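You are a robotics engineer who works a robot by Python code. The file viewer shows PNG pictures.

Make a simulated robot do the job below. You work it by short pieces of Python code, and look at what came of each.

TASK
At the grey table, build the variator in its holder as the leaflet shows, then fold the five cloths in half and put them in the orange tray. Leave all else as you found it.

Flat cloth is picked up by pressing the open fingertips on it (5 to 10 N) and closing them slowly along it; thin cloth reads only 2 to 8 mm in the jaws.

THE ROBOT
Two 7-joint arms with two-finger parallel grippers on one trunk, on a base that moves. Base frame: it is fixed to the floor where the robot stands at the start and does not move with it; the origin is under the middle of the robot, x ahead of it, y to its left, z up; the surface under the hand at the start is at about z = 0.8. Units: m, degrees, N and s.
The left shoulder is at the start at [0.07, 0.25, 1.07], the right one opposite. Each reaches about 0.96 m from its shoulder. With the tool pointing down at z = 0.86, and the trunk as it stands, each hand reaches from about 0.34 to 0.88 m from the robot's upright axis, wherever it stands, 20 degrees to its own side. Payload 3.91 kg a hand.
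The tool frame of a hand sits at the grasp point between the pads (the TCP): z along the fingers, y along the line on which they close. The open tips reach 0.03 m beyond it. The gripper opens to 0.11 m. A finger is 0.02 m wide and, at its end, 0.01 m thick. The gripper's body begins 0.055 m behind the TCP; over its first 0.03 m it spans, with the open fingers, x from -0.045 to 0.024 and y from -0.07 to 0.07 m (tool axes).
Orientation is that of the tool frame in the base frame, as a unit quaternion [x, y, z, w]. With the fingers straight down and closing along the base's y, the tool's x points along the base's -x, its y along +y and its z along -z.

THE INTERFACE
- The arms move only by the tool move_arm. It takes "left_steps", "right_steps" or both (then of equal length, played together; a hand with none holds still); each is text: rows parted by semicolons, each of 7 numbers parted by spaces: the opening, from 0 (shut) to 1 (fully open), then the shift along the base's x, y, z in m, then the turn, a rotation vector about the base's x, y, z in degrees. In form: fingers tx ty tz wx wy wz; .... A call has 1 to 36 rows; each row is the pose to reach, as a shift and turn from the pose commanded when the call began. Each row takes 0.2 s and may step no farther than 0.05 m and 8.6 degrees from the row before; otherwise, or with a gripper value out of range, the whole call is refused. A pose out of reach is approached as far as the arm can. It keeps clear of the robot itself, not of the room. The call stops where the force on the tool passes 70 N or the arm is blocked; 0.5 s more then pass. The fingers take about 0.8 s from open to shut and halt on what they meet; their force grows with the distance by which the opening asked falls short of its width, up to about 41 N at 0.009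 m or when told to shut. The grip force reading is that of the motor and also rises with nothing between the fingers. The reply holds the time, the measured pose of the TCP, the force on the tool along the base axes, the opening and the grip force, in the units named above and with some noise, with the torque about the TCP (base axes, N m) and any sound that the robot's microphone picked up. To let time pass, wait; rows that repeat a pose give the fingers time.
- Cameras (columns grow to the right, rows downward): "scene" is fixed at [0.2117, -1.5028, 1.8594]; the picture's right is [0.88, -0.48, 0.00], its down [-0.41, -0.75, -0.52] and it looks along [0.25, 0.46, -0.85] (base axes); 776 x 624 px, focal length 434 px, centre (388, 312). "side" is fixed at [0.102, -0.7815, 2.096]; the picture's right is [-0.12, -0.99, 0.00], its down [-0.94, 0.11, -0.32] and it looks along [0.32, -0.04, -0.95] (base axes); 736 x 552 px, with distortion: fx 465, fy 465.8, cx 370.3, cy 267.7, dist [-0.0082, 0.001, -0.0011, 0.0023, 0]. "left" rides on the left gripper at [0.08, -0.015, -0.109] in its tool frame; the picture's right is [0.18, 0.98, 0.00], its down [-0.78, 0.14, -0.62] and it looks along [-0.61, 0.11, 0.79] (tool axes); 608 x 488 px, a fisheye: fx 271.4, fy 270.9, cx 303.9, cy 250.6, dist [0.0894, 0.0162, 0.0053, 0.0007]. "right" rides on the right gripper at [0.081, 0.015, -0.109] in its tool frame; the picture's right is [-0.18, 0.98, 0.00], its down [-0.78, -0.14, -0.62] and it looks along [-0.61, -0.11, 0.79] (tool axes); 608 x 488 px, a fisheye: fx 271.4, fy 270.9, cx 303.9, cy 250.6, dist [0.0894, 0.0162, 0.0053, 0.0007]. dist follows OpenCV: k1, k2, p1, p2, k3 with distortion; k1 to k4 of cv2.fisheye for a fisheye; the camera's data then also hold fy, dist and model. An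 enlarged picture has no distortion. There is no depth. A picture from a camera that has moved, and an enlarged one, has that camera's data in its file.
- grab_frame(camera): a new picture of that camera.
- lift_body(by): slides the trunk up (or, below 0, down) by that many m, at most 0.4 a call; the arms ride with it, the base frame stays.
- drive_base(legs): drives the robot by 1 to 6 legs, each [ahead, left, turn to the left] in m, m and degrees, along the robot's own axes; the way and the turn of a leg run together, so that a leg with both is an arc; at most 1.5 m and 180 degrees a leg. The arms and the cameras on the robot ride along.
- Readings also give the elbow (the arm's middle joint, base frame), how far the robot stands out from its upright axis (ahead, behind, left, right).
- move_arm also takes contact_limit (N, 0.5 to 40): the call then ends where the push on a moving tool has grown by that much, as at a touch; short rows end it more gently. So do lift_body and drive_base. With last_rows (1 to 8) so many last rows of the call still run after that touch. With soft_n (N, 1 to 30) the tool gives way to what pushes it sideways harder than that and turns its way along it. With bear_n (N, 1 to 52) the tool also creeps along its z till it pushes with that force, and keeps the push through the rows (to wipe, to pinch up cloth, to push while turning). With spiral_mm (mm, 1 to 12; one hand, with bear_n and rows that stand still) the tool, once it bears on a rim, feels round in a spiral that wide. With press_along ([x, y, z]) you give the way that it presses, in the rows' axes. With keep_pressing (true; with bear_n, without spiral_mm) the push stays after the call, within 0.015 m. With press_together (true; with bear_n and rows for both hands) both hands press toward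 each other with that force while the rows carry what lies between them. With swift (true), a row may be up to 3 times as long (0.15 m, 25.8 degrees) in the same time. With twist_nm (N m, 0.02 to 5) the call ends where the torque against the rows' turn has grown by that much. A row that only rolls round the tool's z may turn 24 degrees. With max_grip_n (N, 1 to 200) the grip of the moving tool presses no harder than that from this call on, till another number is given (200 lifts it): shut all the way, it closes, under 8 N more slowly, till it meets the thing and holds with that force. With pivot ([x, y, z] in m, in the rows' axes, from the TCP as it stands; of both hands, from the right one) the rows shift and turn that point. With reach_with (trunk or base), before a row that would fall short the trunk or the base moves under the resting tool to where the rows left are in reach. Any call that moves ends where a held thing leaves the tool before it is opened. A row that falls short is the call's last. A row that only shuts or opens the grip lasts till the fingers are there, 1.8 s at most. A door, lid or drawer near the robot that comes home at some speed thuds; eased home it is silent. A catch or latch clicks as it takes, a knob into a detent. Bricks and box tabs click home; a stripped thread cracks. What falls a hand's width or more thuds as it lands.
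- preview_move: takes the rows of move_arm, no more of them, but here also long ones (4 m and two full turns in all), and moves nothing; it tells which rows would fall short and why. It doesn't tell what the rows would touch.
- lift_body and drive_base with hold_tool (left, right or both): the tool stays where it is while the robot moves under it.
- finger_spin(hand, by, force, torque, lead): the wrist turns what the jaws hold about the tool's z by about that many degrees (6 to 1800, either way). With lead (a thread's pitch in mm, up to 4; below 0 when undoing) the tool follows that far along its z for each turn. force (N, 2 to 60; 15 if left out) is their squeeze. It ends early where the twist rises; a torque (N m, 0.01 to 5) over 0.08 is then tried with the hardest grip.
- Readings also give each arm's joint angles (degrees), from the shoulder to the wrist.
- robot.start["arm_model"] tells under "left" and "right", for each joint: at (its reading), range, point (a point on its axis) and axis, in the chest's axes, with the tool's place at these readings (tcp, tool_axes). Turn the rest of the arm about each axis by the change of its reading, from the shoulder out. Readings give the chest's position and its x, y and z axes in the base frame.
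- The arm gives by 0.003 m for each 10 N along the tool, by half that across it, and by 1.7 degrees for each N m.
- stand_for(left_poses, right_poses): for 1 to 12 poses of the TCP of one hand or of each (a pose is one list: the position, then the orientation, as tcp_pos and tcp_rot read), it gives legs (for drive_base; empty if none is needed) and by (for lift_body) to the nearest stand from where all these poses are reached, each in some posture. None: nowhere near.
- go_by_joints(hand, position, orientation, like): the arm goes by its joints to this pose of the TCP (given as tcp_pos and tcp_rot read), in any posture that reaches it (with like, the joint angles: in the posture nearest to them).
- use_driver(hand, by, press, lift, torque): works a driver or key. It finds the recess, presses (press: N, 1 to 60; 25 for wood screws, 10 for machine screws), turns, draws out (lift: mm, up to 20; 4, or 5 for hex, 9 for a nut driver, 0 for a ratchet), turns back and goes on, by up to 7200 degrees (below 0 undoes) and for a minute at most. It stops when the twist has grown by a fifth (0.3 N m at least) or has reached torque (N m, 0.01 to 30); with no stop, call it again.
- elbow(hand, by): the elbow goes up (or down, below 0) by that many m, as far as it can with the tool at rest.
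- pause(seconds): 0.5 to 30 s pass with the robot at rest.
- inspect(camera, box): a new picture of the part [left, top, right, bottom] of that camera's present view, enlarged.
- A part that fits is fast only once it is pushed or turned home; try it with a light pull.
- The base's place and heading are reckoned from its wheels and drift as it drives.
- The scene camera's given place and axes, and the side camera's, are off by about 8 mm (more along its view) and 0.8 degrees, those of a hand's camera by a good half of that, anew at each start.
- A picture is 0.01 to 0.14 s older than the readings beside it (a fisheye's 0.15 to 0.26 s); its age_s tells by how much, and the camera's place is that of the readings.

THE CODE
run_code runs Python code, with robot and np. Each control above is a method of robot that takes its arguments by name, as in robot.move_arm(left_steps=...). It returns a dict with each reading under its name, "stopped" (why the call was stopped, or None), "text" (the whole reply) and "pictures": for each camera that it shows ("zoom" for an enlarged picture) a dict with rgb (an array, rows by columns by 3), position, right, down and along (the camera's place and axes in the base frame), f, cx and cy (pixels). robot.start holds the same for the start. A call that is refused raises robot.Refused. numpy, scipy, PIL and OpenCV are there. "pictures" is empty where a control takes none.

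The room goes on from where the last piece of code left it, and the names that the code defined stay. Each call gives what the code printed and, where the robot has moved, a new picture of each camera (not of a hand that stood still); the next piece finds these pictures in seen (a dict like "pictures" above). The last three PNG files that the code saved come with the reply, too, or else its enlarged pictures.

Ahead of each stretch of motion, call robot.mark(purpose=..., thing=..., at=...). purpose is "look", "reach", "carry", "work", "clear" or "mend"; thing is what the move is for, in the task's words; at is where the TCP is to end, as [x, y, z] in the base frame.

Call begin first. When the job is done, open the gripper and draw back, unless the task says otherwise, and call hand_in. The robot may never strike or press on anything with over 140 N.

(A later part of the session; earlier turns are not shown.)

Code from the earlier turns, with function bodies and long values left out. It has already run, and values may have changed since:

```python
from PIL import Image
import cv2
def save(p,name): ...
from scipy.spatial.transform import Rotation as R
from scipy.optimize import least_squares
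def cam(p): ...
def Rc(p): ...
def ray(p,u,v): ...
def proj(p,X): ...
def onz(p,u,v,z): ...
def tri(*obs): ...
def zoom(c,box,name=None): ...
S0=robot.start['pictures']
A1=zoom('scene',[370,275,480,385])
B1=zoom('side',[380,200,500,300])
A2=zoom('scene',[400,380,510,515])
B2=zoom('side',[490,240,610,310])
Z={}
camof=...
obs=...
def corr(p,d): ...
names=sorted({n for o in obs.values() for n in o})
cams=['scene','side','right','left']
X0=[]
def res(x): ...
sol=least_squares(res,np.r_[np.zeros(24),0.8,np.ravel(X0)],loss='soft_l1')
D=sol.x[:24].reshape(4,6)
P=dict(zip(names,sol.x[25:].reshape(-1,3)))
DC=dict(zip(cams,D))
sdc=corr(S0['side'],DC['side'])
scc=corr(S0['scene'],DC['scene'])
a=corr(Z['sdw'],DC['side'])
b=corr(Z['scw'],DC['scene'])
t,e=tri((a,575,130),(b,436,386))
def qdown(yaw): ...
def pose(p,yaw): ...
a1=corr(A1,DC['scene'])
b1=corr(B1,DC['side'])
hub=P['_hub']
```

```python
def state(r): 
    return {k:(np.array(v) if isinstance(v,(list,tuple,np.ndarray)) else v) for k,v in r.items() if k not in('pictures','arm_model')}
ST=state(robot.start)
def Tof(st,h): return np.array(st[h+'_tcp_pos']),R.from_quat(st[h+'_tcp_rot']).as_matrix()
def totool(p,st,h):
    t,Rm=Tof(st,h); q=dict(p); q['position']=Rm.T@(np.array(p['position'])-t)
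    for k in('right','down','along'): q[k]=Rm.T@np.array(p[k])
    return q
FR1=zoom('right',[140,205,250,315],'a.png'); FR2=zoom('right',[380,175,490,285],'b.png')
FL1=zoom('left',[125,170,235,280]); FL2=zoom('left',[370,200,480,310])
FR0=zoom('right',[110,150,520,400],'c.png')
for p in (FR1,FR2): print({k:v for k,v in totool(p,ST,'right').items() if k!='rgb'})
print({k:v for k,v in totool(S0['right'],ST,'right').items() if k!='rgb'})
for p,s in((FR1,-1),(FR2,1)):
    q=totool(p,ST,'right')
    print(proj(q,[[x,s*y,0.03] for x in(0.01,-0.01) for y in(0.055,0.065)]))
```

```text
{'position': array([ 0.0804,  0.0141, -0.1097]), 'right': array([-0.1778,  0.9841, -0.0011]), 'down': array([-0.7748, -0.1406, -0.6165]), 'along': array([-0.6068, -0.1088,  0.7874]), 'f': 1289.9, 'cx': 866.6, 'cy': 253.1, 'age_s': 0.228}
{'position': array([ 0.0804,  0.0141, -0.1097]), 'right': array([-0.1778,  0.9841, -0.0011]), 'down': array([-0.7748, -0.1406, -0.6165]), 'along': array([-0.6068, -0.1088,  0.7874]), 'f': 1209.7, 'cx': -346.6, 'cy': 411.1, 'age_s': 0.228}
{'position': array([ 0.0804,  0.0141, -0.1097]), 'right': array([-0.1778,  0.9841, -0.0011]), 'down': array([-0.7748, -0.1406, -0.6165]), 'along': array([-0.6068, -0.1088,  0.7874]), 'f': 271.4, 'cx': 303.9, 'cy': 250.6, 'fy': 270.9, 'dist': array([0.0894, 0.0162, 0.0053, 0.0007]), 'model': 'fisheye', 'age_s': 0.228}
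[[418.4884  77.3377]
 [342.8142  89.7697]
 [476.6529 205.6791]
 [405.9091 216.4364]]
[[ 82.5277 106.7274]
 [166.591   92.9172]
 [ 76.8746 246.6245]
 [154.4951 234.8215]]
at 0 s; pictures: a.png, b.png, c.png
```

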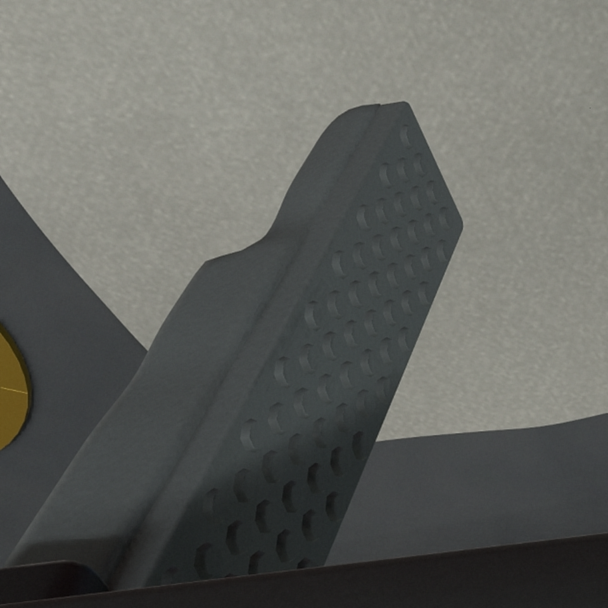

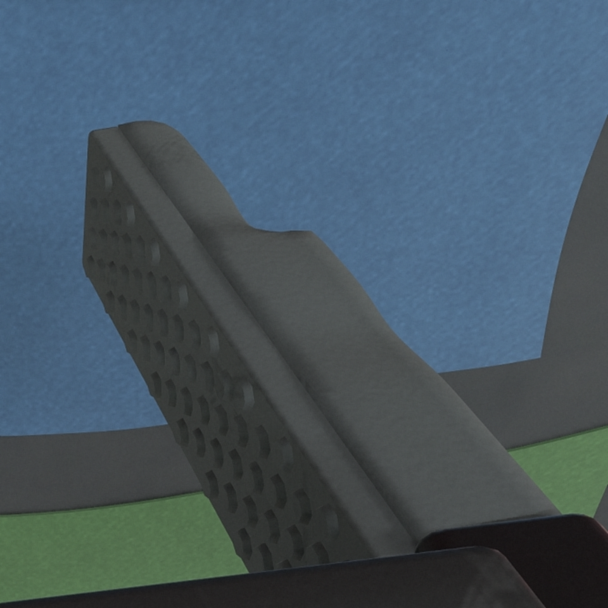

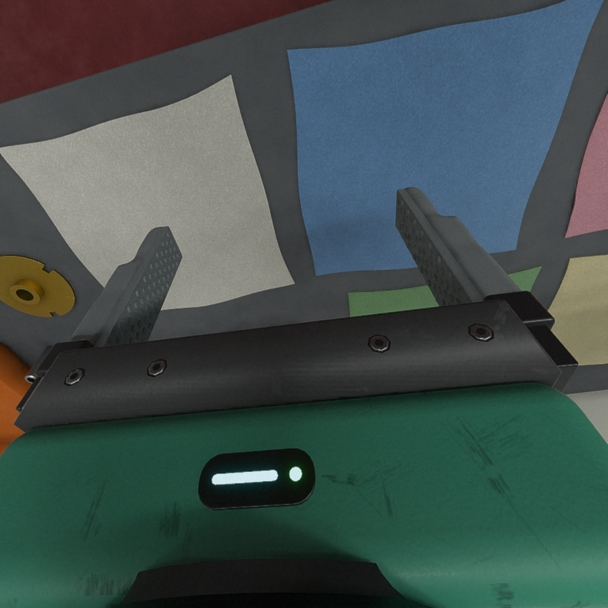

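```python
def show(r,h=None):
    global ST
    ST=state(r)
    for hh in ([h] if h else ['left','right']):
        t,Rm=Tof(ST,hh); 
        yaw=np.degrees(np.arctan2(-Rm[1,0],-Rm[0,0])); tilt=np.degrees(np.arccos(np.clip(-Rm[2,2],-1,1)))
        print(hh,'pos',t,'yaw %.1f tilt %.1f'%(yaw,tilt),'F',ST[hh+'_wrist_force'],'gap',ST[hh+'_finger_gap'],'grip',ST[hh+'_grasp_force'],'elbow',ST[hh+'_elbow'],'J',ST[hh+'_joint angles'])
    print('t',r['t'],'stopped',r['stopped'],'base',r['robot x, y, heading'],'chest',r['chest position'])
    extra=[l for l in r['text'].split('\n') if not any(l.startswith(k) for k in ('t:','left_','right_','trunk travel','robot x','stands out','chest '))]
    if extra: print('   ',extra)
robot.mark(purpose='reach',thing='first roller',at=[0.442,-1.243,1.018])
r=robot.drive_base(legs=[[0.04,-0.68,0]]); show(r)
```

```text
left pos [ 0.6153 -0.7136  0.9884] yaw -0.5 tilt 0.4 F [-0.2  0.3  0. ] gap 0.11 grip 0.1 elbow [ 0.5001 -0.3629  1.1261] J [ 97.9  15.  -84.1  89.   97.8 -98.   74.7]
right pos [ 0.441  -1.2602  1.0177] yaw 0.3 tilt 0.1 F [ 0.1 -0.1  0. ] gap 0.11 grip 0.0 elbow [ 0.072  -1.3149  1.2199] J [ 21.2 113.4 -17.5 110.3 112.1 -87.3  11.5]
t 4.2 stopped None base [0.0388, -0.6987, -0.4] chest [0.0445, -0.6978, 1.0697]
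at 4 s; pictures: scene, right, left, side
```

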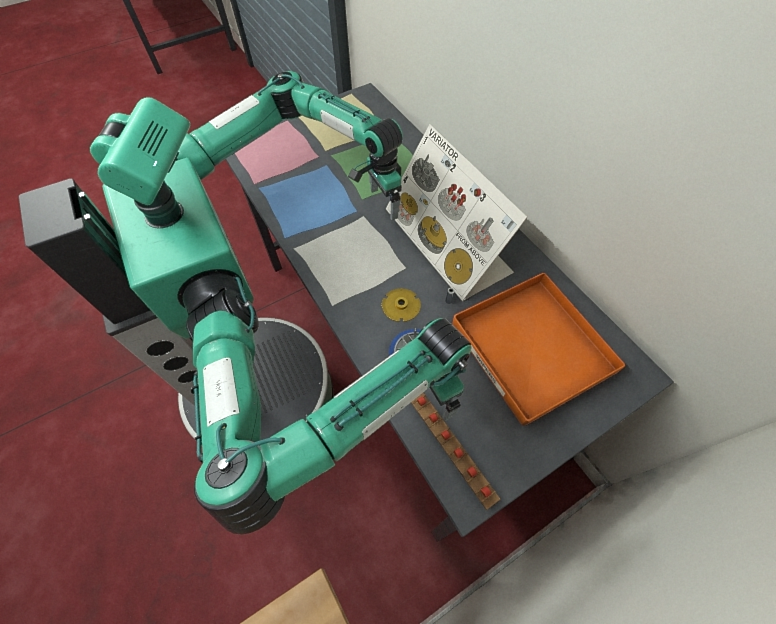

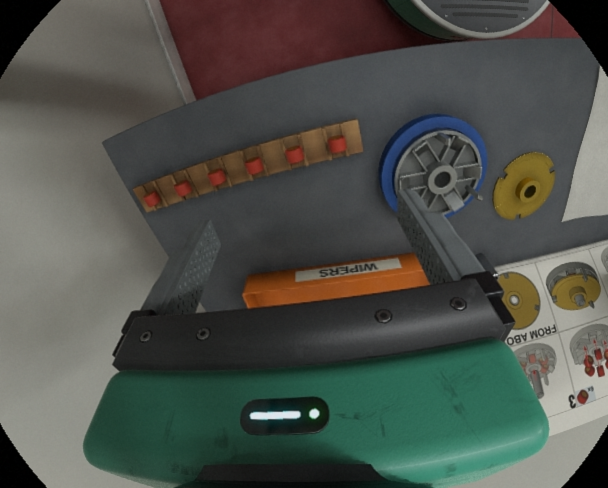

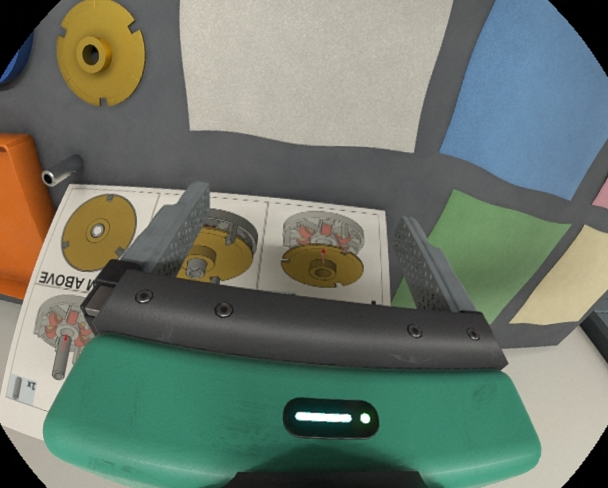

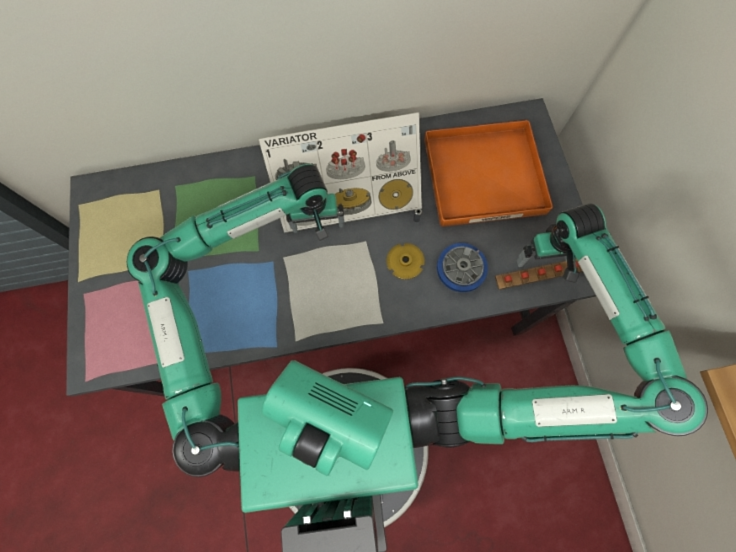

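```python
ST1=ST
V1=zoom('right',[375,105,495,225],'a.png')
R1=zoom('right',[270,100,370,200],'b.png')
R1b=zoom('right',[125,135,275,235])
PL1=zoom('right',[480,140,570,230])
LP1=zoom('left',[40,0,160,120],'c.png')
LS1=zoom('left',[25,135,105,215])
```

```text
at 4 s; pictures: a.png, b.png, c.png
```

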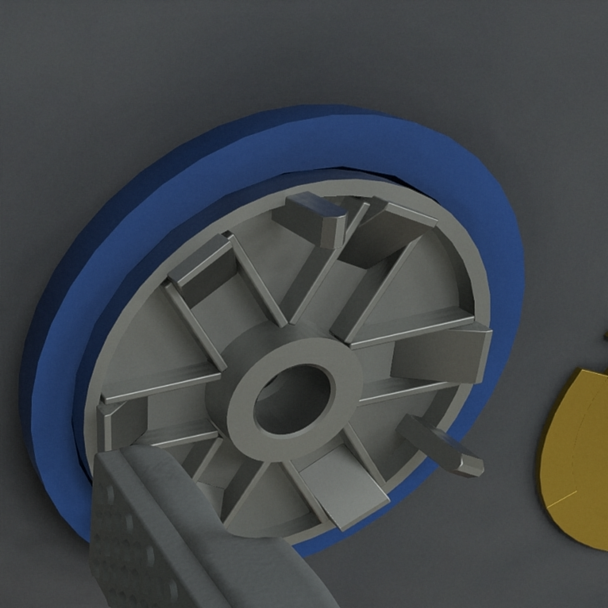

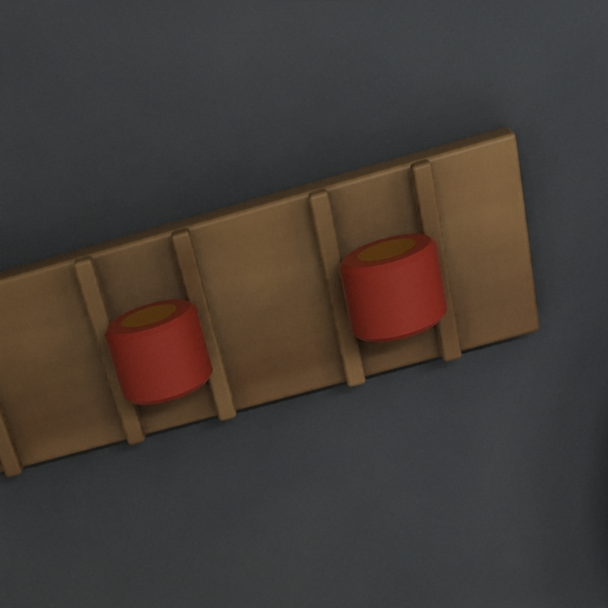

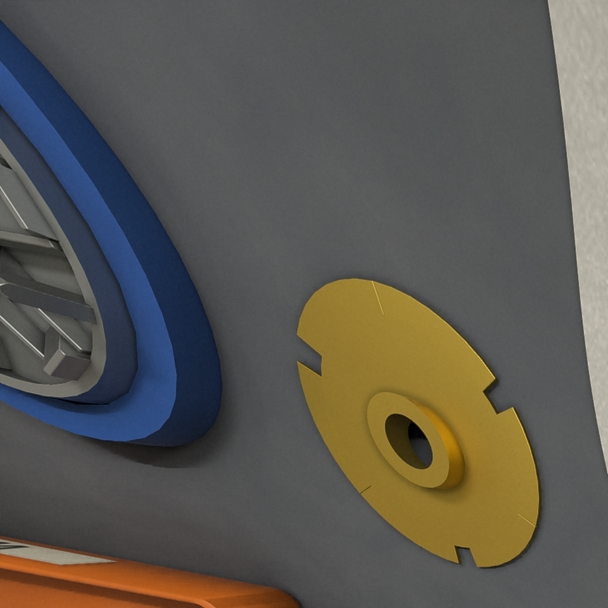

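```python
def crop(p,box,s=3,name=None,pts=None,lines=None,grid=True,gain=1.0):
    im=np.asarray(p['rgb']).astype(np.float32)*gain; im=np.clip(im,0,255).astype(np.uint8)
    l,t,rr,b=box
    M=np.array([[s,0,-l*s+ (s-1)/2],[0,s,-t*s+(s-1)/2]],float)
    o=cv2.warpAffine(im,M,(int((rr-l)*s),int((b-t)*s)),flags=cv2.INTER_CUBIC)
    f=lambda q:(np.asarray(q)-[l,t])*s+(s-1)/2
    if grid:
        step=20 if s>=2.5 else 50
        for u in range((l//step+1)*step,rr,step):
            x=int(f([u,0])[0]); cv2.line(o,(x,0),(x,8),(255,255,0),1); cv2.putText(o,str(u),(x-12,20),0,0.38,(255,255,0),1)
        for v in range((t//step+1)*step,b,step):
            y=int(f([0,v])[1]); cv2.line(o,(0,y),(8,y),(255,255,0),1); cv2.putText(o,str(v),(10,y+4),0,0.38,(255,255,0),1)
    if lines is not None:
        for L in lines:
            cv2.polylines(o,[np.round(f(L)*16).astype(np.int32)],False,(0,255,0),1,cv2.LINE_AA,4)
    if pts is not None:
        for q in pts:
            c=np.round(f(q)*16).astype(int); cv2.circle(o,(int(c[0]),int(c[1])),40,(255,0,255),1,cv2.LINE_AA,4)
    if name: Image.fromarray(o).save(name)
    return o
crop(V1,[70,160,510,560],2.5,'a.png',gain=1.5)
crop(A1,[200,290,480,570],3.5,'b.png',gain=1.2)
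crop(B1,[370,240,630,490],4,'c.png',gain=1.4);
```

```text
at 4 s; pictures: a.png, b.png, c.png
```

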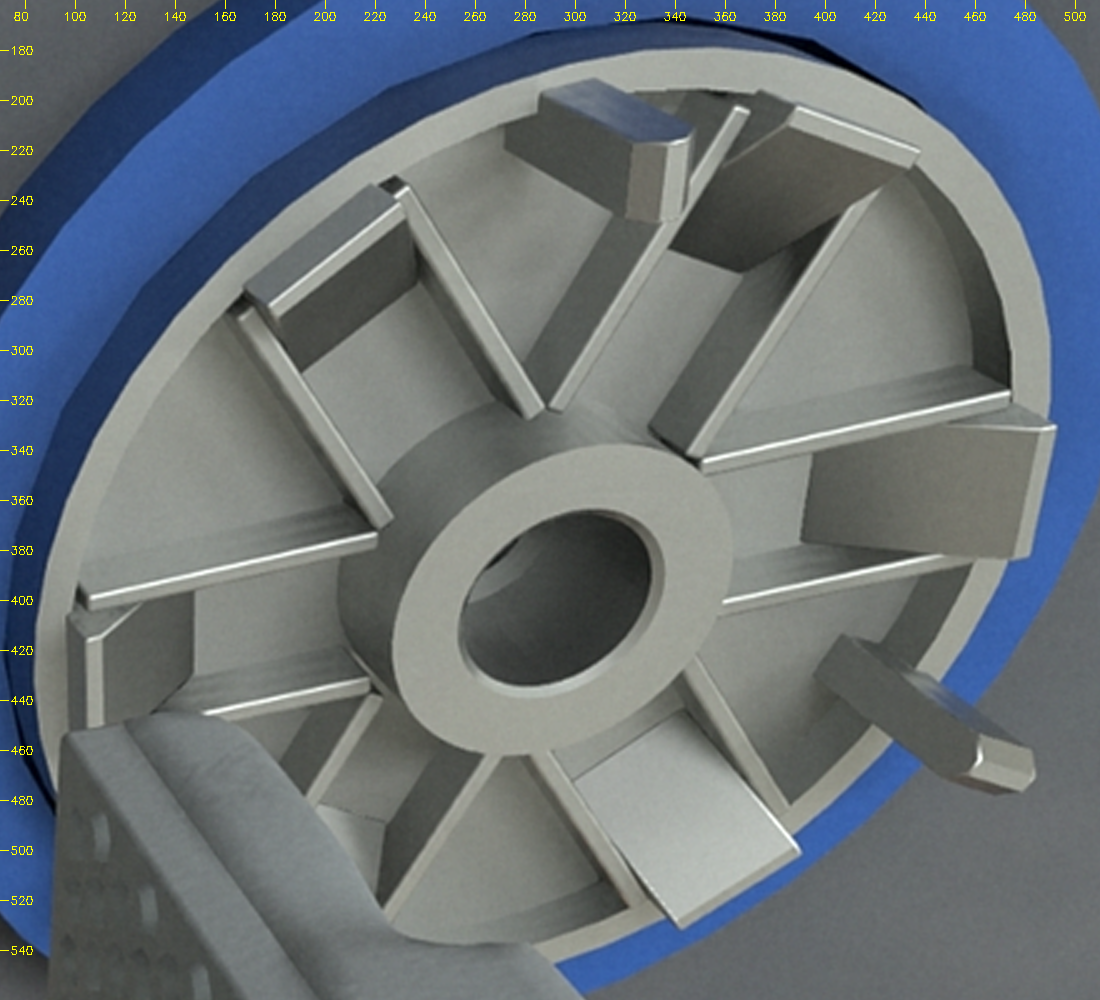

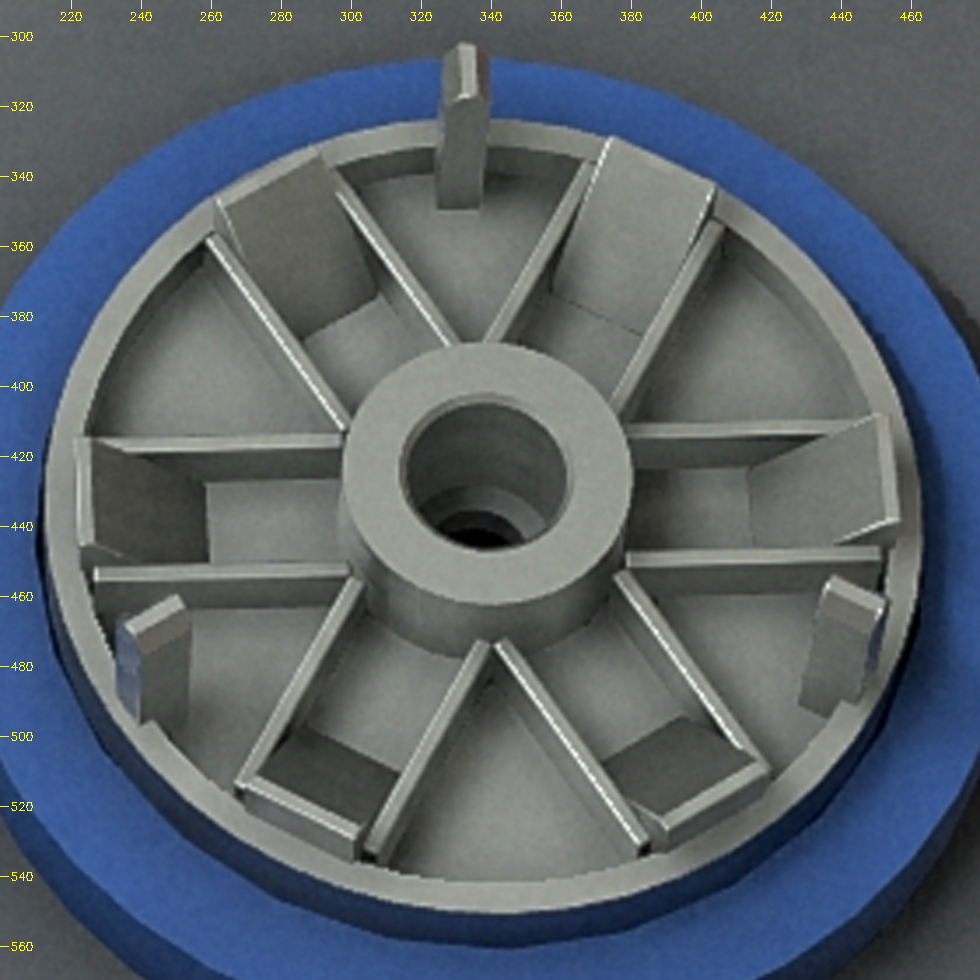

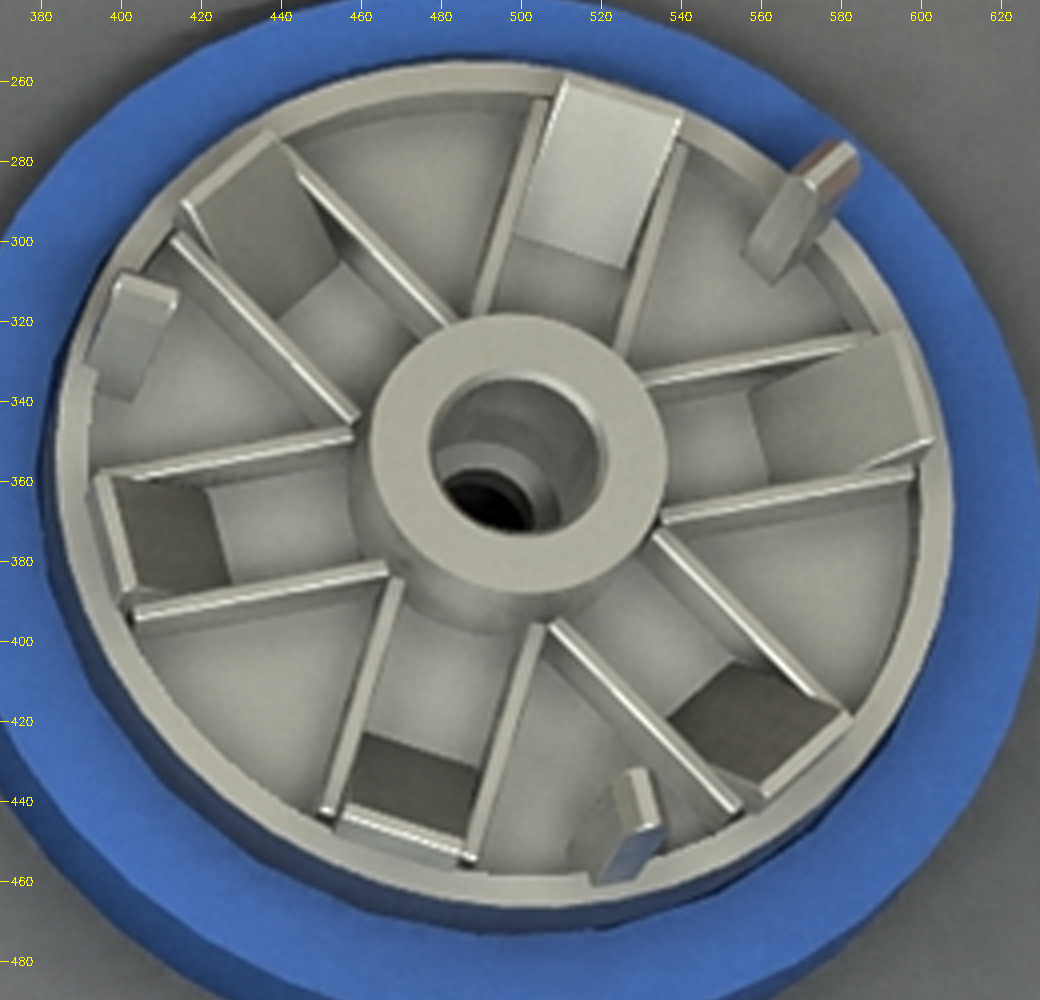

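```python
def unc(q,org,s): return (np.array(q,float)-(s-1)/2)/s+np.array(org)
vc=dict(p=b1,org=(370,240),s=4,pts={('wo',5,1):(540,101),('wo',5,-1):(681,146),('rt',5,1):(567,80),('rt',5,-1):(683,119),('rb',5,1):(512,234),('rb',5,-1):(625,268),('wo',4,-1):(912,472),('wi',4,-1):(664,519),('rt',4,1):(893,333),('rt',4,-1):(920,444),('rb',4,1):(749,393),('wi',3,1):(657,534),('wi',3,-1):(553,624),('wo',3,-1):(737,810),('rt',3,-1):(758,790),('rt',3,1):(844,711),('rb',3,1):(735,660),('wi',2,1):(540,625),('wo',2,1):(469,857),('wi',2,-1):(395,581),('wo',2,-1):(326,812),('rt',2,-1):(345,812),('rt',2,1):(465,850),('rb',2,-1):(369,731),('wi',1,1):(386,567),('wo',1,1):(136,613),('wi',1,-1):(352,434),('rt',1,-1):(109,476),('rt',1,1):(136,592),('wi',0,1):(357,418),('wo',0,1):(174,238),('rt',0,1):(191,212),('rt',0,-1):(278,138),('rb',0,-1):(338,262),('lug',4.5,0):(828,162),('lug',2.5,0):(644,797),('lug',0.5,0):(148,288)},
 circ=dict(hub=[(370,452),(519,314),(668,455),(520,593)],bore=[(429,452),(519,368),(608,452),(519,536)],rimo=[(55,440),(480,60),(953,510),(530,906)],rimi=[(90,440),(490,91),(919,520),(530,874)]))
va=dict(p=V1,org=(70,160),s=2.5,pts={('wi',1,1):(703,466),('wo',1,1):(1010,397),('rt',1,1):(1040,428),('rt',1,-1):(1013,558),('rb',1,-1):(802,541),('rt',0,1):(795,845),('rt',0,-1):(676,917),('rb',0,1):(686,708),('wi',4,-1):(375,541),('wo',4,-1):(88,602),('wi',4,1):(368,686),('rt',4,-1):(102,637),('wi',3,1):(384,521),('wo',3,1):(242,316),('wi',3,-1):(535,412),('wo',3,-1):(402,193),('rt',3,1):(277,316),('rt',3,-1):(405,215),('rb',3,-1):(416,285),('wi',2,1):(554,407),('wo',2,1):(741,109),('wi',2,-1):(695,452),('rt',2,1):(792,121),('rt',2,-1):(912,165),('rb',2,-1):(742,272),('lug',0.5,0):(1003,768),('lug',2.5,0):(678,180)},
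 circ=dict(hub=[(392,640),(515,755),(731,565),(610,444)],bore=[(458,630),(530,698),(664,570),(592,509)],rimo=[(35,680),(700,47),(1051,370),(250,272)],rimi=[(680,88),(1012,370)]))
vb=dict(p=a1,org=(200,290),s=3.5,pts={('wi',5,-1):(629,559),('wo',5,-1):(879,553),('rt',5,1):(876,416),('rt',5,-1):(887,522),('rb',5,1):(747,467),('wo',0,1):(588,161),('wo',0,-1):(717,225),('rt',0,1):(609,142),('rt',0,-1):(713,192),('rb',0,1):(550,293),('wi',1,1):(347,429),('wo',1,1):(209,238),('rt',1,1):(222,206),('rt',1,-1):(323,156),('rb',1,-1):(375,295),('wi',2,1):(347,569),('wo',2,1):(95,576),('rt',2,-1):(89,438),('rt',2,1):(95,543),('rb',2,-1):(206,483),('wi',3,-1):(357,579),('wo',3,-1):(242,786),('wi',3,1):(483,644),('wo',3,1):(373,848),('rt',3,-1):(250,778),('rt',3,1):(360,829),('rb',3,-1):(308,727),('wi',4,-1):(502,646),('wo',4,-1):(645,847),('wi',4,1):(622,575),('rt',4,-1):(661,815),('rt',4,1):(762,761),('rb',4,1):(685,716),('lug',0.5,0):(466,68),('lug',2.5,0):(153,612),('lug',4.5,0):(860,590)},
 circ=dict(hub=[(342,472),(487,343),(633,474),(487,604)],bore=[(400,472),(487,393),(574,472),(487,551)],rimo=[(45,510),(480,120),(922,520),(485,912)]))
G0=dict(rwi=0.017,rwo=0.052,tw=0.009,zw=-0.012,rrt=0.052,tr=0.008,zrt=-0.003,rrb=0.036,zf=-0.02,rl=0.051,zl=0.015,Rh=0.019,Rb=0.011,Ro=0.058,Ri=0.054,zr=-0.012)
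gk=list(G0)
def mpt(G,t,k,s):
    a=np.radians(60*k); r_,t_,z_={'wi':(G['rwi'],G['tw'],G['zw']),'wo':(G['rwo'],G['tw'],G['zw']),'rt':(G['rrt'],G['tr'],G['zrt']),'rb':(G['rrb'],G['tr'],G['zf']),'lug':(G['rl'],0,G['zl'])}[t]
    t_*=s; return np.array([r_*np.cos(a)-t_*np.sin(a),r_*np.sin(a)+t_*np.cos(a),z_])
def vres(v,G,c,Rm):
    out=[]
    for (t,k,s),q in v['pts'].items():
        out+=list(proj(v['p'],c+Rm@mpt(G,t,k,s))[0]-unc(q,v['org'],v['s']))
    for n,L in v['circ'].items():
        rad,z={'hub':(G['Rh'],0),'bore':(G['Rb'],0),'rimo':(G['Ro'],G['zr']),'rimi':(G['Ri'],G['zr'])}[n]
        for q in L:
            o,d=ray(v['p'],*unc(q,v['org'],v['s'])); o=Rm.T@(o-c); d=Rm.T@d; X=o+d*(z-o[2])/d[2]
            out.append((np.hypot(X[0],X[1])-rad)/0.0004)
    return out
def f(x):
    G=dict(zip(gk,x[:len(gk)])); y=x[len(gk):].reshape(3,6); out=[]
    for v,yy,sg in zip((vc,vb,va),y,(0.003,0.003,0.006)):
        out+=vres(v,G,yy[:3],R.from_rotvec([yy[4],yy[5],0]).as_matrix()@R.from_euler('z',yy[3]).as_matrix())
        out+=list((yy[:3]-hub)/[0.02,0.02,sg])+list(yy[4:]/0.007)
    return np.array(out)
s=least_squares(f,np.r_[[G0[k] for k in gk],np.tile(np.r_[hub,np.radians(33),0,0],3)],loss='soft_l1',x_scale=0.01)
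G=dict(zip(gk,s.x[:len(gk)])); print({k:round(v*1000,2) for k,v in G.items()}); y=s.x[len(gk):].reshape(3,6); print(y[:,:3],np.degrees(y[:,3:]),np.sqrt(np.mean(s.fun**2)))
# roller size from the hand camera
print('board',[onz(R1,*q,0.808) for q in[(514,133),(538,328)]])
print('roller',[onz(R1,*q,0.818) for q in[(341,265),(434,238),(354,337),(446,312)]])
```

```text
{'rwi': np.float64(18.48), 'rwo': np.float64(51.66), 'tw': np.float64(9.49), 'zw': np.float64(-8.43), 'rrt': np.float64(52.19), 'tr': np.float64(7.71), 'zrt': np.float64(-2.24), 'rrb': np.float64(36.35), 'zf': np.float64(-17.49), 'rl': np.float64(52.1), 'zl': np.float64(15.09), 'Rh': np.float64(19.05), 'Rb': np.float64(11.5), 'Ro': np.float64(57.91), 'Ri': np.float64(53.73), 'zr': np.float64(-9.75)}
[[ 0.5037 -1.0963  0.8421]
 [ 0.5038 -1.0991  0.8416]
 [ 0.5056 -1.1023  0.8391]] [[33.8566 -0.1501 -0.0639]
 [34.0094 -0.1523  0.0242]
 [33.804  -0.2363  0.0289]] 0.6865131480816513
board [array([ 0.4302, -1.1964,  0.808 ]), array([ 0.4694, -1.193 ,  0.808 ])]
roller [array([ 0.4464, -1.2338,  0.818 ]), array([ 0.4445, -1.2147,  0.818 ]), array([ 0.4612, -1.2328,  0.818 ]), array([ 0.4595, -1.2134,  0.818 ])]
at 4 s; pictures: none, as the robot has not moved
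```

```python
from scipy.spatial.transform import Slerp
CMD={}
def sync(h):
    t,Rm=Tof(ST,h); CMD[h]=[t.copy(),R.from_matrix(Rm),CMD[h][2] if h in CMD else 1.0]
sync('left'); sync('right')
def yawof(Rr):
    Rm=Rr.as_matrix(); return np.degrees(np.arctan2(-Rm[1,0],-Rm[0,0]))
def dense(h,wps,blend=0.03,N=400):
    """wps: list of (pos, rot or yaw or None, grip or None). Polyline with rounded corners; turn and grip change along each leg."""
    p0,r0,g0=CMD[h]; Ps=[np.array(p0)];Rs=[r0];Gs=[g0]
    for p,q,g in wps:
        Ps.append(np.array(p,float) if p is not None else Ps[-1])
        Rs.append(Rs[-1] if q is None else (q if isinstance(q,R) else qdown(q))); Gs.append(Gs[-1] if g is None else g)
    n=len(Ps)-1; Ps=np.array(Ps); u=np.linspace(0,n,N*n+1); pos=np.array([np.interp(u,np.arange(n+1),Ps[:,i]) for i in range(3)]).T
    for i in range(1,n):
        la=np.linalg.norm(Ps[i]-Ps[i-1]); lb=np.linalg.norm(Ps[i+1]-Ps[i])
        if la<1e-4 or lb<1e-4: continue
        bl=blend[i-1] if isinstance(blend,(list,tuple)) else blend
        if bl<=0: continue
        fa=min(0.5,bl/la); fb=min(0.5,bl/lb); A=Ps[i]+(Ps[i-1]-Ps[i])*fa; B=Ps[i]+(Ps[i+1]-Ps[i])*fb
        m=(u>=i-fa)&(u<=i+fb); uu=u[m]; t=np.where(uu<i,0.5*(uu-(i-fa))/fa,0.5+0.5*(uu-i)/fb)[:,None]
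        pos[m]=(1-t)**2*A+2*t*(1-t)*Ps[i]+t**2*B
    rot=Slerp(np.arange(n+1),R.concatenate(Rs))(u); g=np.interp(u,np.arange(n+1),Gs)
    return pos,rot,g
def cost(d,v,w):
    pos,rot,g=d; dl=np.linalg.norm(np.diff(pos,axis=0),axis=1)/v; da=np.degrees((rot[1:]*rot[:-1].inv()).magnitude())/w
    return np.maximum(np.maximum(dl,da),np.abs(np.diff(g))/0.3)+1e-9
def timing(L,ease=True):
    if not ease: n=max(1,int(np.ceil(L))); return np.arange(1,n+1)/n
    n=max(2,int(np.ceil(L+1.3))); w=np.ones(n)
    if n>=4: w[0]=0.5; w[-1]=0.4; w[-2]=0.8
    else: w[-1]=0.6; w[0]=0.7 if n==3 else 1
    while w.sum()<L: w=np.insert(w,1,1.0)
    return np.cumsum(w)/w.sum()
def rowsof(h,d,idx):
    pos,rot,g=d; p0,r0,_=CMD[h]
    return [[g[i],*(pos[i]-p0),*np.degrees((rot[int(i)]*r0.inv()).as_rotvec())] for i in idx]
def txt(rows): return '; '.join(' '.join('%.5f'%x for x in r_) for r_ in rows)
def plan(paths,v=0.045,w=8.0,blend=0.03,ease=True,hold=0):
    ds={h:dense(h,p,blend) for h,p in paths.items()}
    c=np.max([cost(d,v,w) for d in ds.values()],axis=0); s=np.r_[0,np.cumsum(c)]
    idx=np.minimum(np.searchsorted(s,timing(s[-1],ease)*s[-1]-1e-9),len(s)-1); idx[-1]=len(s)-1
    idx=list(idx)+[idx[-1]]*hold
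    return {h:rowsof(h,d,idx) for h,d in ds.items()},{h:[d[0][-1].copy(),d[1][-1],float(d[2][-1])] for h,d in ds.items()}
def run(paths,v=0.045,w=8.0,blend=0.03,ease=True,hold=0,preview=False,quiet=False,**kw):
    rows,end=plan(paths,v,w,blend,ease,hold); args={h+'_steps':txt(x) for h,x in rows.items()}
    if preview:
        r=robot.preview_move(**args); print(len(list(rows.values())[0]),'rows;',r['text']); return r
    r=robot.move_arm(**args,**kw)
    show(r,list(paths)[0] if len(paths)==1 else None)
    for h in paths:
        CMD[h]=end[h]
        if r['stopped'] or 'bear_n' in kw or 'soft_n' in kw: sync(h)
    return r
def go(h,*wps,**kw): return run({h:list(wps)},**kw)
def gr(gap): return gap/0.11
robot.mark(purpose='reach',thing='first roller',at=[0.453,-1.2237,0.885])
go('right',([0.453,-1.2237,0.885],95.2,gr(0.032)),preview=True)
r=go('right',([0.453,-1.2237,0.885],95.2,gr(0.032)))
```

```text
14 rows; every row is in reach
right pos [ 0.4519 -1.2226  0.8864] yaw 95.1 tilt 0.1 F [ 0.1  0.3 -0.1] gap 0.031 grip 0.1 elbow [ 0.1019 -1.3409  1.1351] J [ 22.2 100.4 -27.9 117.3  96.1 -80.6 -72.9]
t 8.4 stopped None base [0.0388, -0.6986, -0.4] chest [0.0446, -0.6973, 1.0697]
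    ["right joints allow a turn about the tool's z of: [270.0, -100.0]"]
at 8 s; pictures: scene, right, side
```

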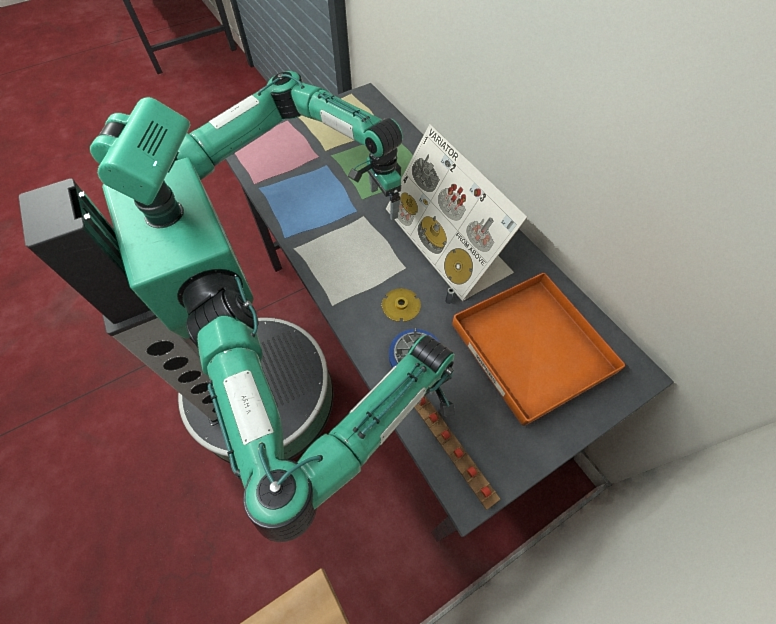

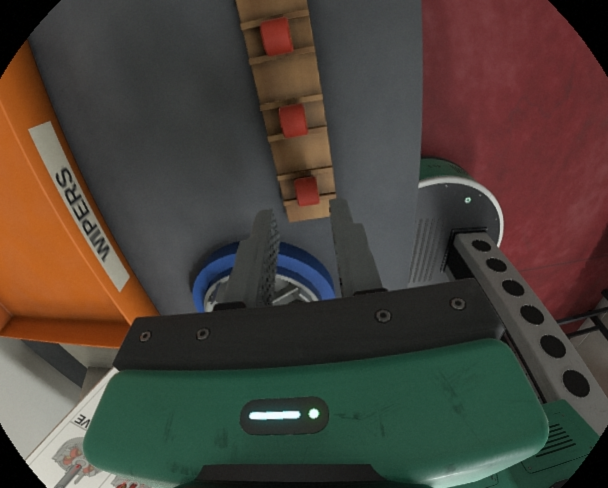

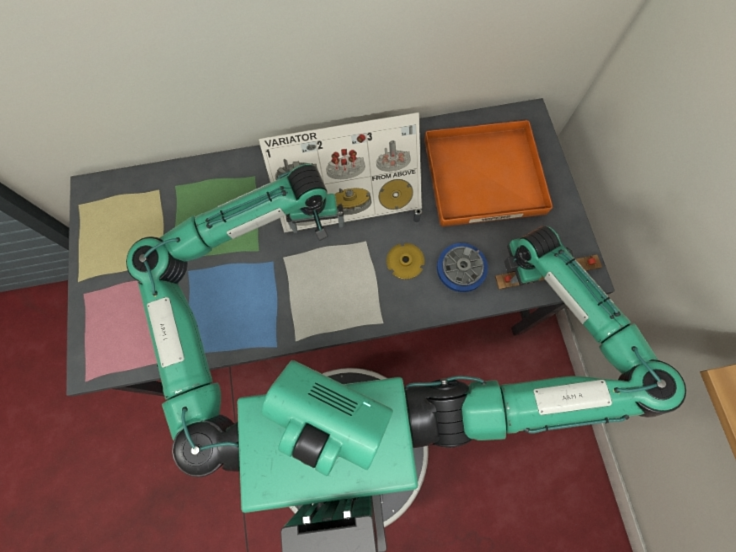

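```python
ST2=ST
H0=zoom('right',[250,160,360,270],'a.png')
H0b=zoom('right',[225,10,365,150],'b.png')
H0c=zoom('right',[215,180,395,330],'c.png')
print({k:v for k,v in totool(H0,ST,'right').items() if k!='rgb'})
```

```text
{'position': array([ 0.0808,  0.0142, -0.1096]), 'right': array([-0.1776,  0.9841,  0.0023]), 'down': array([-0.7756, -0.1385, -0.6159]), 'along': array([-0.6057, -0.1112,  0.7879]), 'f': 1444.6, 'cx': 297.4, 'cy': 502.6, 'age_s': 0.242}
at 8 s; pictures: a.png, b.png, c.png
```

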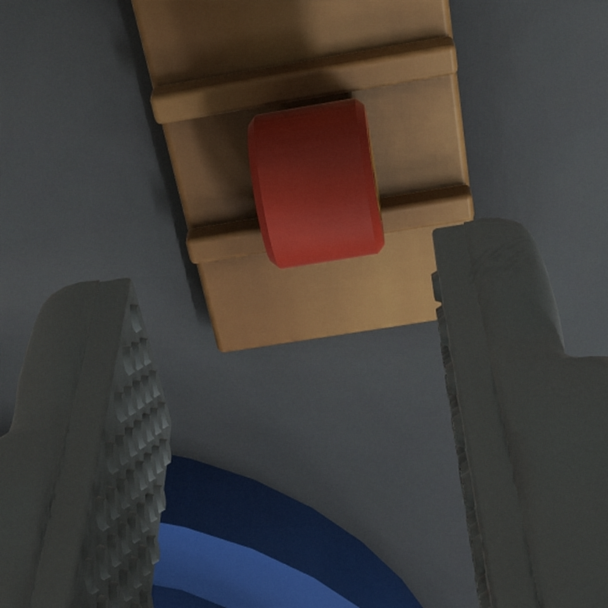

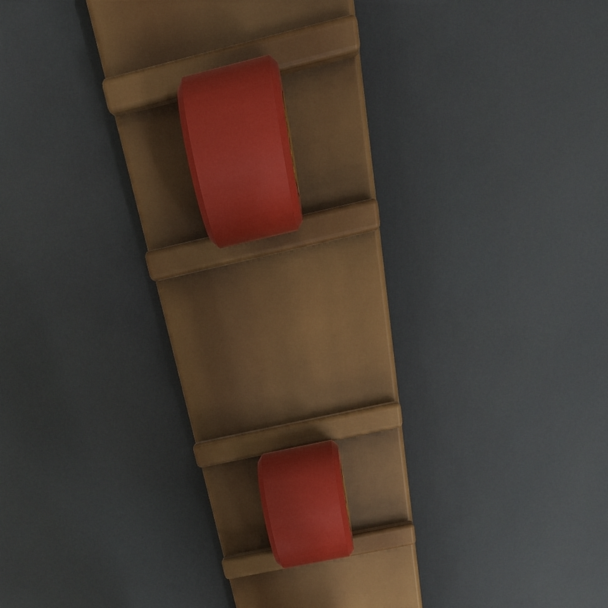

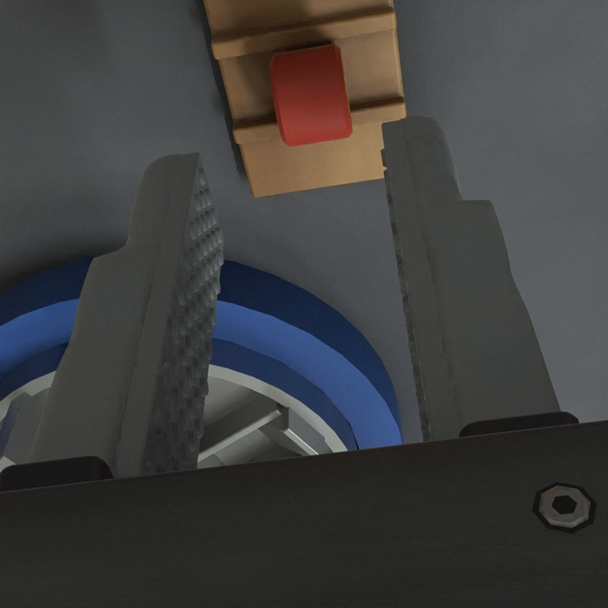

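```python
def tile(ims,name,cols=2):
    h=max(i.shape[0] for i in ims); w=max(i.shape[1] for i in ims); rows=(len(ims)+cols-1)//cols
    o=np.zeros((h*rows,w*cols,3),np.uint8)
    for k,i in enumerate(ims): o[(k//cols)*h:(k//cols)*h+i.shape[0],(k%cols)*w:(k%cols)*w+i.shape[1]]=i
    Image.fromarray(o).save(name)
FR1b=FR1
tile([crop(FR1,[320,80,480,240],3.2,gain=1.8),crop(FR2,[60,110,220,270],3.2,gain=2.2),crop(H0,[30,265,200,465],2.56,gain=2.4),crop(H0,[410,200,580,400],2.56,gain=2.4)],'a.png')
tile([crop(FR1,[0,60,500,608],1,gain=2.0),crop(FR2,[50,60,550,608],1,gain=2.4)],'b.png')
crop(H0c,[0,90,608,500],1.7,'c.png',gain=2.4);
```

```text
at 8 s; pictures: a.png, b.png, c.png
```

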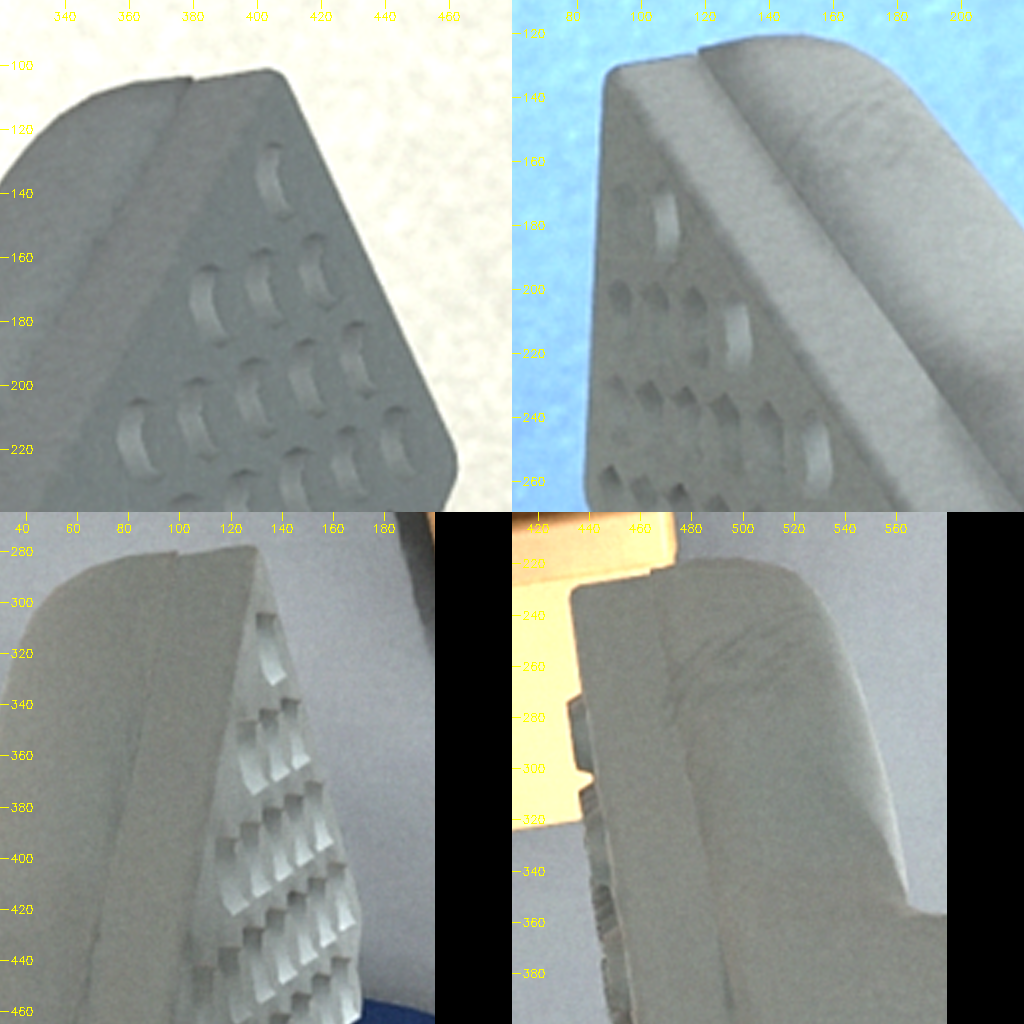

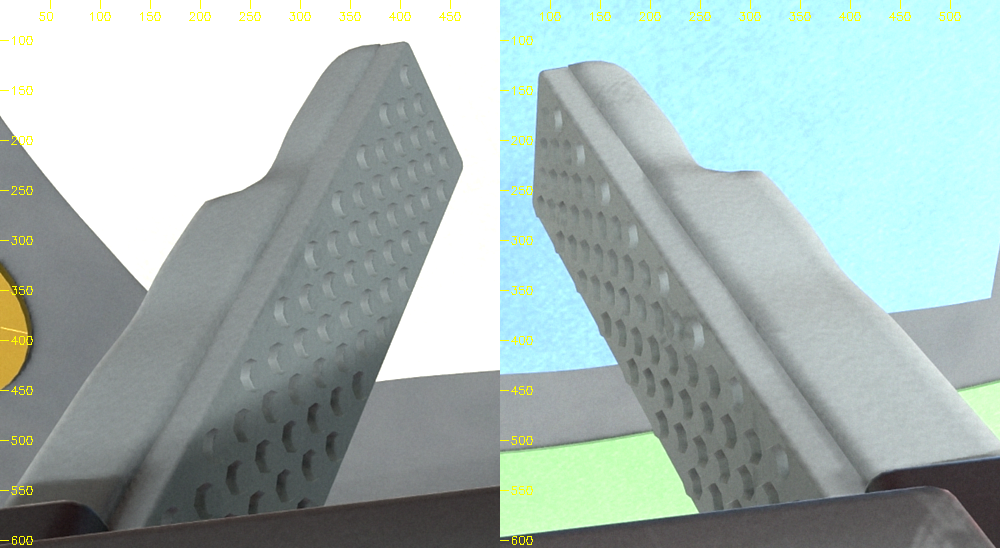

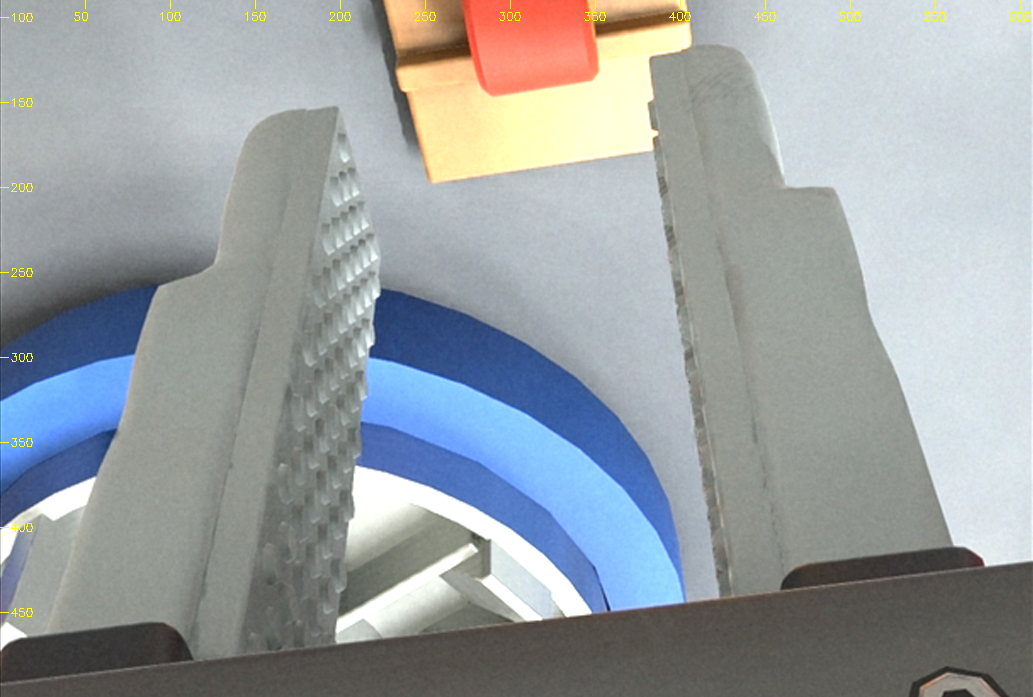

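```python
NOM={'right':totool(H0,ST2,'right'),'left':totool(S0['left'],state(robot.start),'left')}
MOUNT={h:(np.array(NOM[h]['position']),Rc(NOM[h])) for h in NOM}   # nominal, to derive the told tool pose from a picture
HE={'right':np.zeros(6),'left':np.zeros(6)}
def intool(p,h='right',d=None):
    d=HE[h] if d is None else d
    q=dict(p); Rm=R.from_rotvec(d[3:]).as_matrix()@MOUNT[h][1]
    q['position']=MOUNT[h][0]+d[:3]; q['right'],q['down'],q['along']=Rm.T
    return q
def toldtool(p,h='right'):
    Rt=Rc(p)@MOUNT[h][1].T; return np.array(p['position'])-Rt@MOUNT[h][0],Rt
def inworld(p,h='right',d=None):
    t,Rt=toldtool(p,h); q=intool(p,h,d); q['position']=t+Rt@q['position']
    for k in('right','down','along'): q[k]=Rt@q[k]
    return q
def dline(q,A,B,uv):
    a,b=proj(q,[A,B]); n=np.array([b[1]-a[1],a[0]-b[0]]); return (np.array(uv)-a)@n/np.linalg.norm(n)
def fres(x):
    d=x[:6]; e,a,nt,nx,dg=x[6:11]; out=[]
    for p,s,g,near,notch,far in[(FR1,-1,0.11,(407.5,100.5),(379.5,104),(464.5,225)),(FR2,1,0.11,(88,130),(117.5,125),(82,264)),(H0,-1,0.031+dg,(130.5,278),(99,280.5),(171.5,425)),(H0,1,0.031+dg,(432,229.5),(464,223),None)]:
        q=intool(p,'right',d); y=s*(g/2+e)
        out+=list(proj(q,[a,y,0.03])[0]-near)+list(proj(q,[a+nx,y+s*nt,0.03])[0]-notch)
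        if far: out+=list((proj(q,[-a,y,0.03])[0]-far)/1.5)
    for p,s,g,xx,uv in[(FR1,-1,0.11,1,(146,586)),(FR2,1,0.11,1,(365,557)),(H0c,-1,0.031+dg,1,(143,470)),(H0c,1,0.031+dg,1,(432,439)),(FR1,-1,0.11,-1,(326,566))]:
        y=s*(g/2+e); out.append(dline(intool(p,'right',d),[xx*a,y,0.03],[xx*a,y,-0.03],uv)/2)
    out+=list(d[:3]/0.004)+list(d[3:]/np.radians(0.4))+[dg/0.0003,(a-0.01)/0.001]
    return np.array(out)
s=least_squares(fres,np.r_[np.zeros(6),0.0005,0.01,0.003,0,0],x_scale=0.001)
print(s.x[:3]*1000,np.degrees(s.x[3:6]),s.x[6:]*1000); print(s.fun)
cov=np.linalg.inv(s.jac.T@s.jac); print(np.sqrt(np.diag(cov))*np.r_[1000,1000,1000,57,57,57,[1000]*5])
HE['right']=s.x[:6]
```

```text
[1.2759 0.5179 2.4635] [-0.153  -0.0849 -0.1517] [ 0.7772  9.7231  3.4598  0.1726 -0.0191]
[-0.4913  0.7658  0.5286  0.2977 -0.1248  0.1494  0.1265  0.7817 -0.1851 -0.159  -0.1706  1.3351  0.0924 -0.8696 -0.0457  0.2137  0.206  -1.066  -0.3007
 -0.34    0.3649 -0.542  -0.9043 -0.5856  1.0441  0.5211  0.4135  0.319   0.1295  0.6159 -0.3825 -0.2122 -0.3792 -0.0637 -0.2769]
[0.4448 0.2612 0.6176 0.0751 0.1333 0.0697 0.223  0.0778 0.078  0.0881 0.2964]
at 8 s; pictures: none, as the robot has not moved
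```

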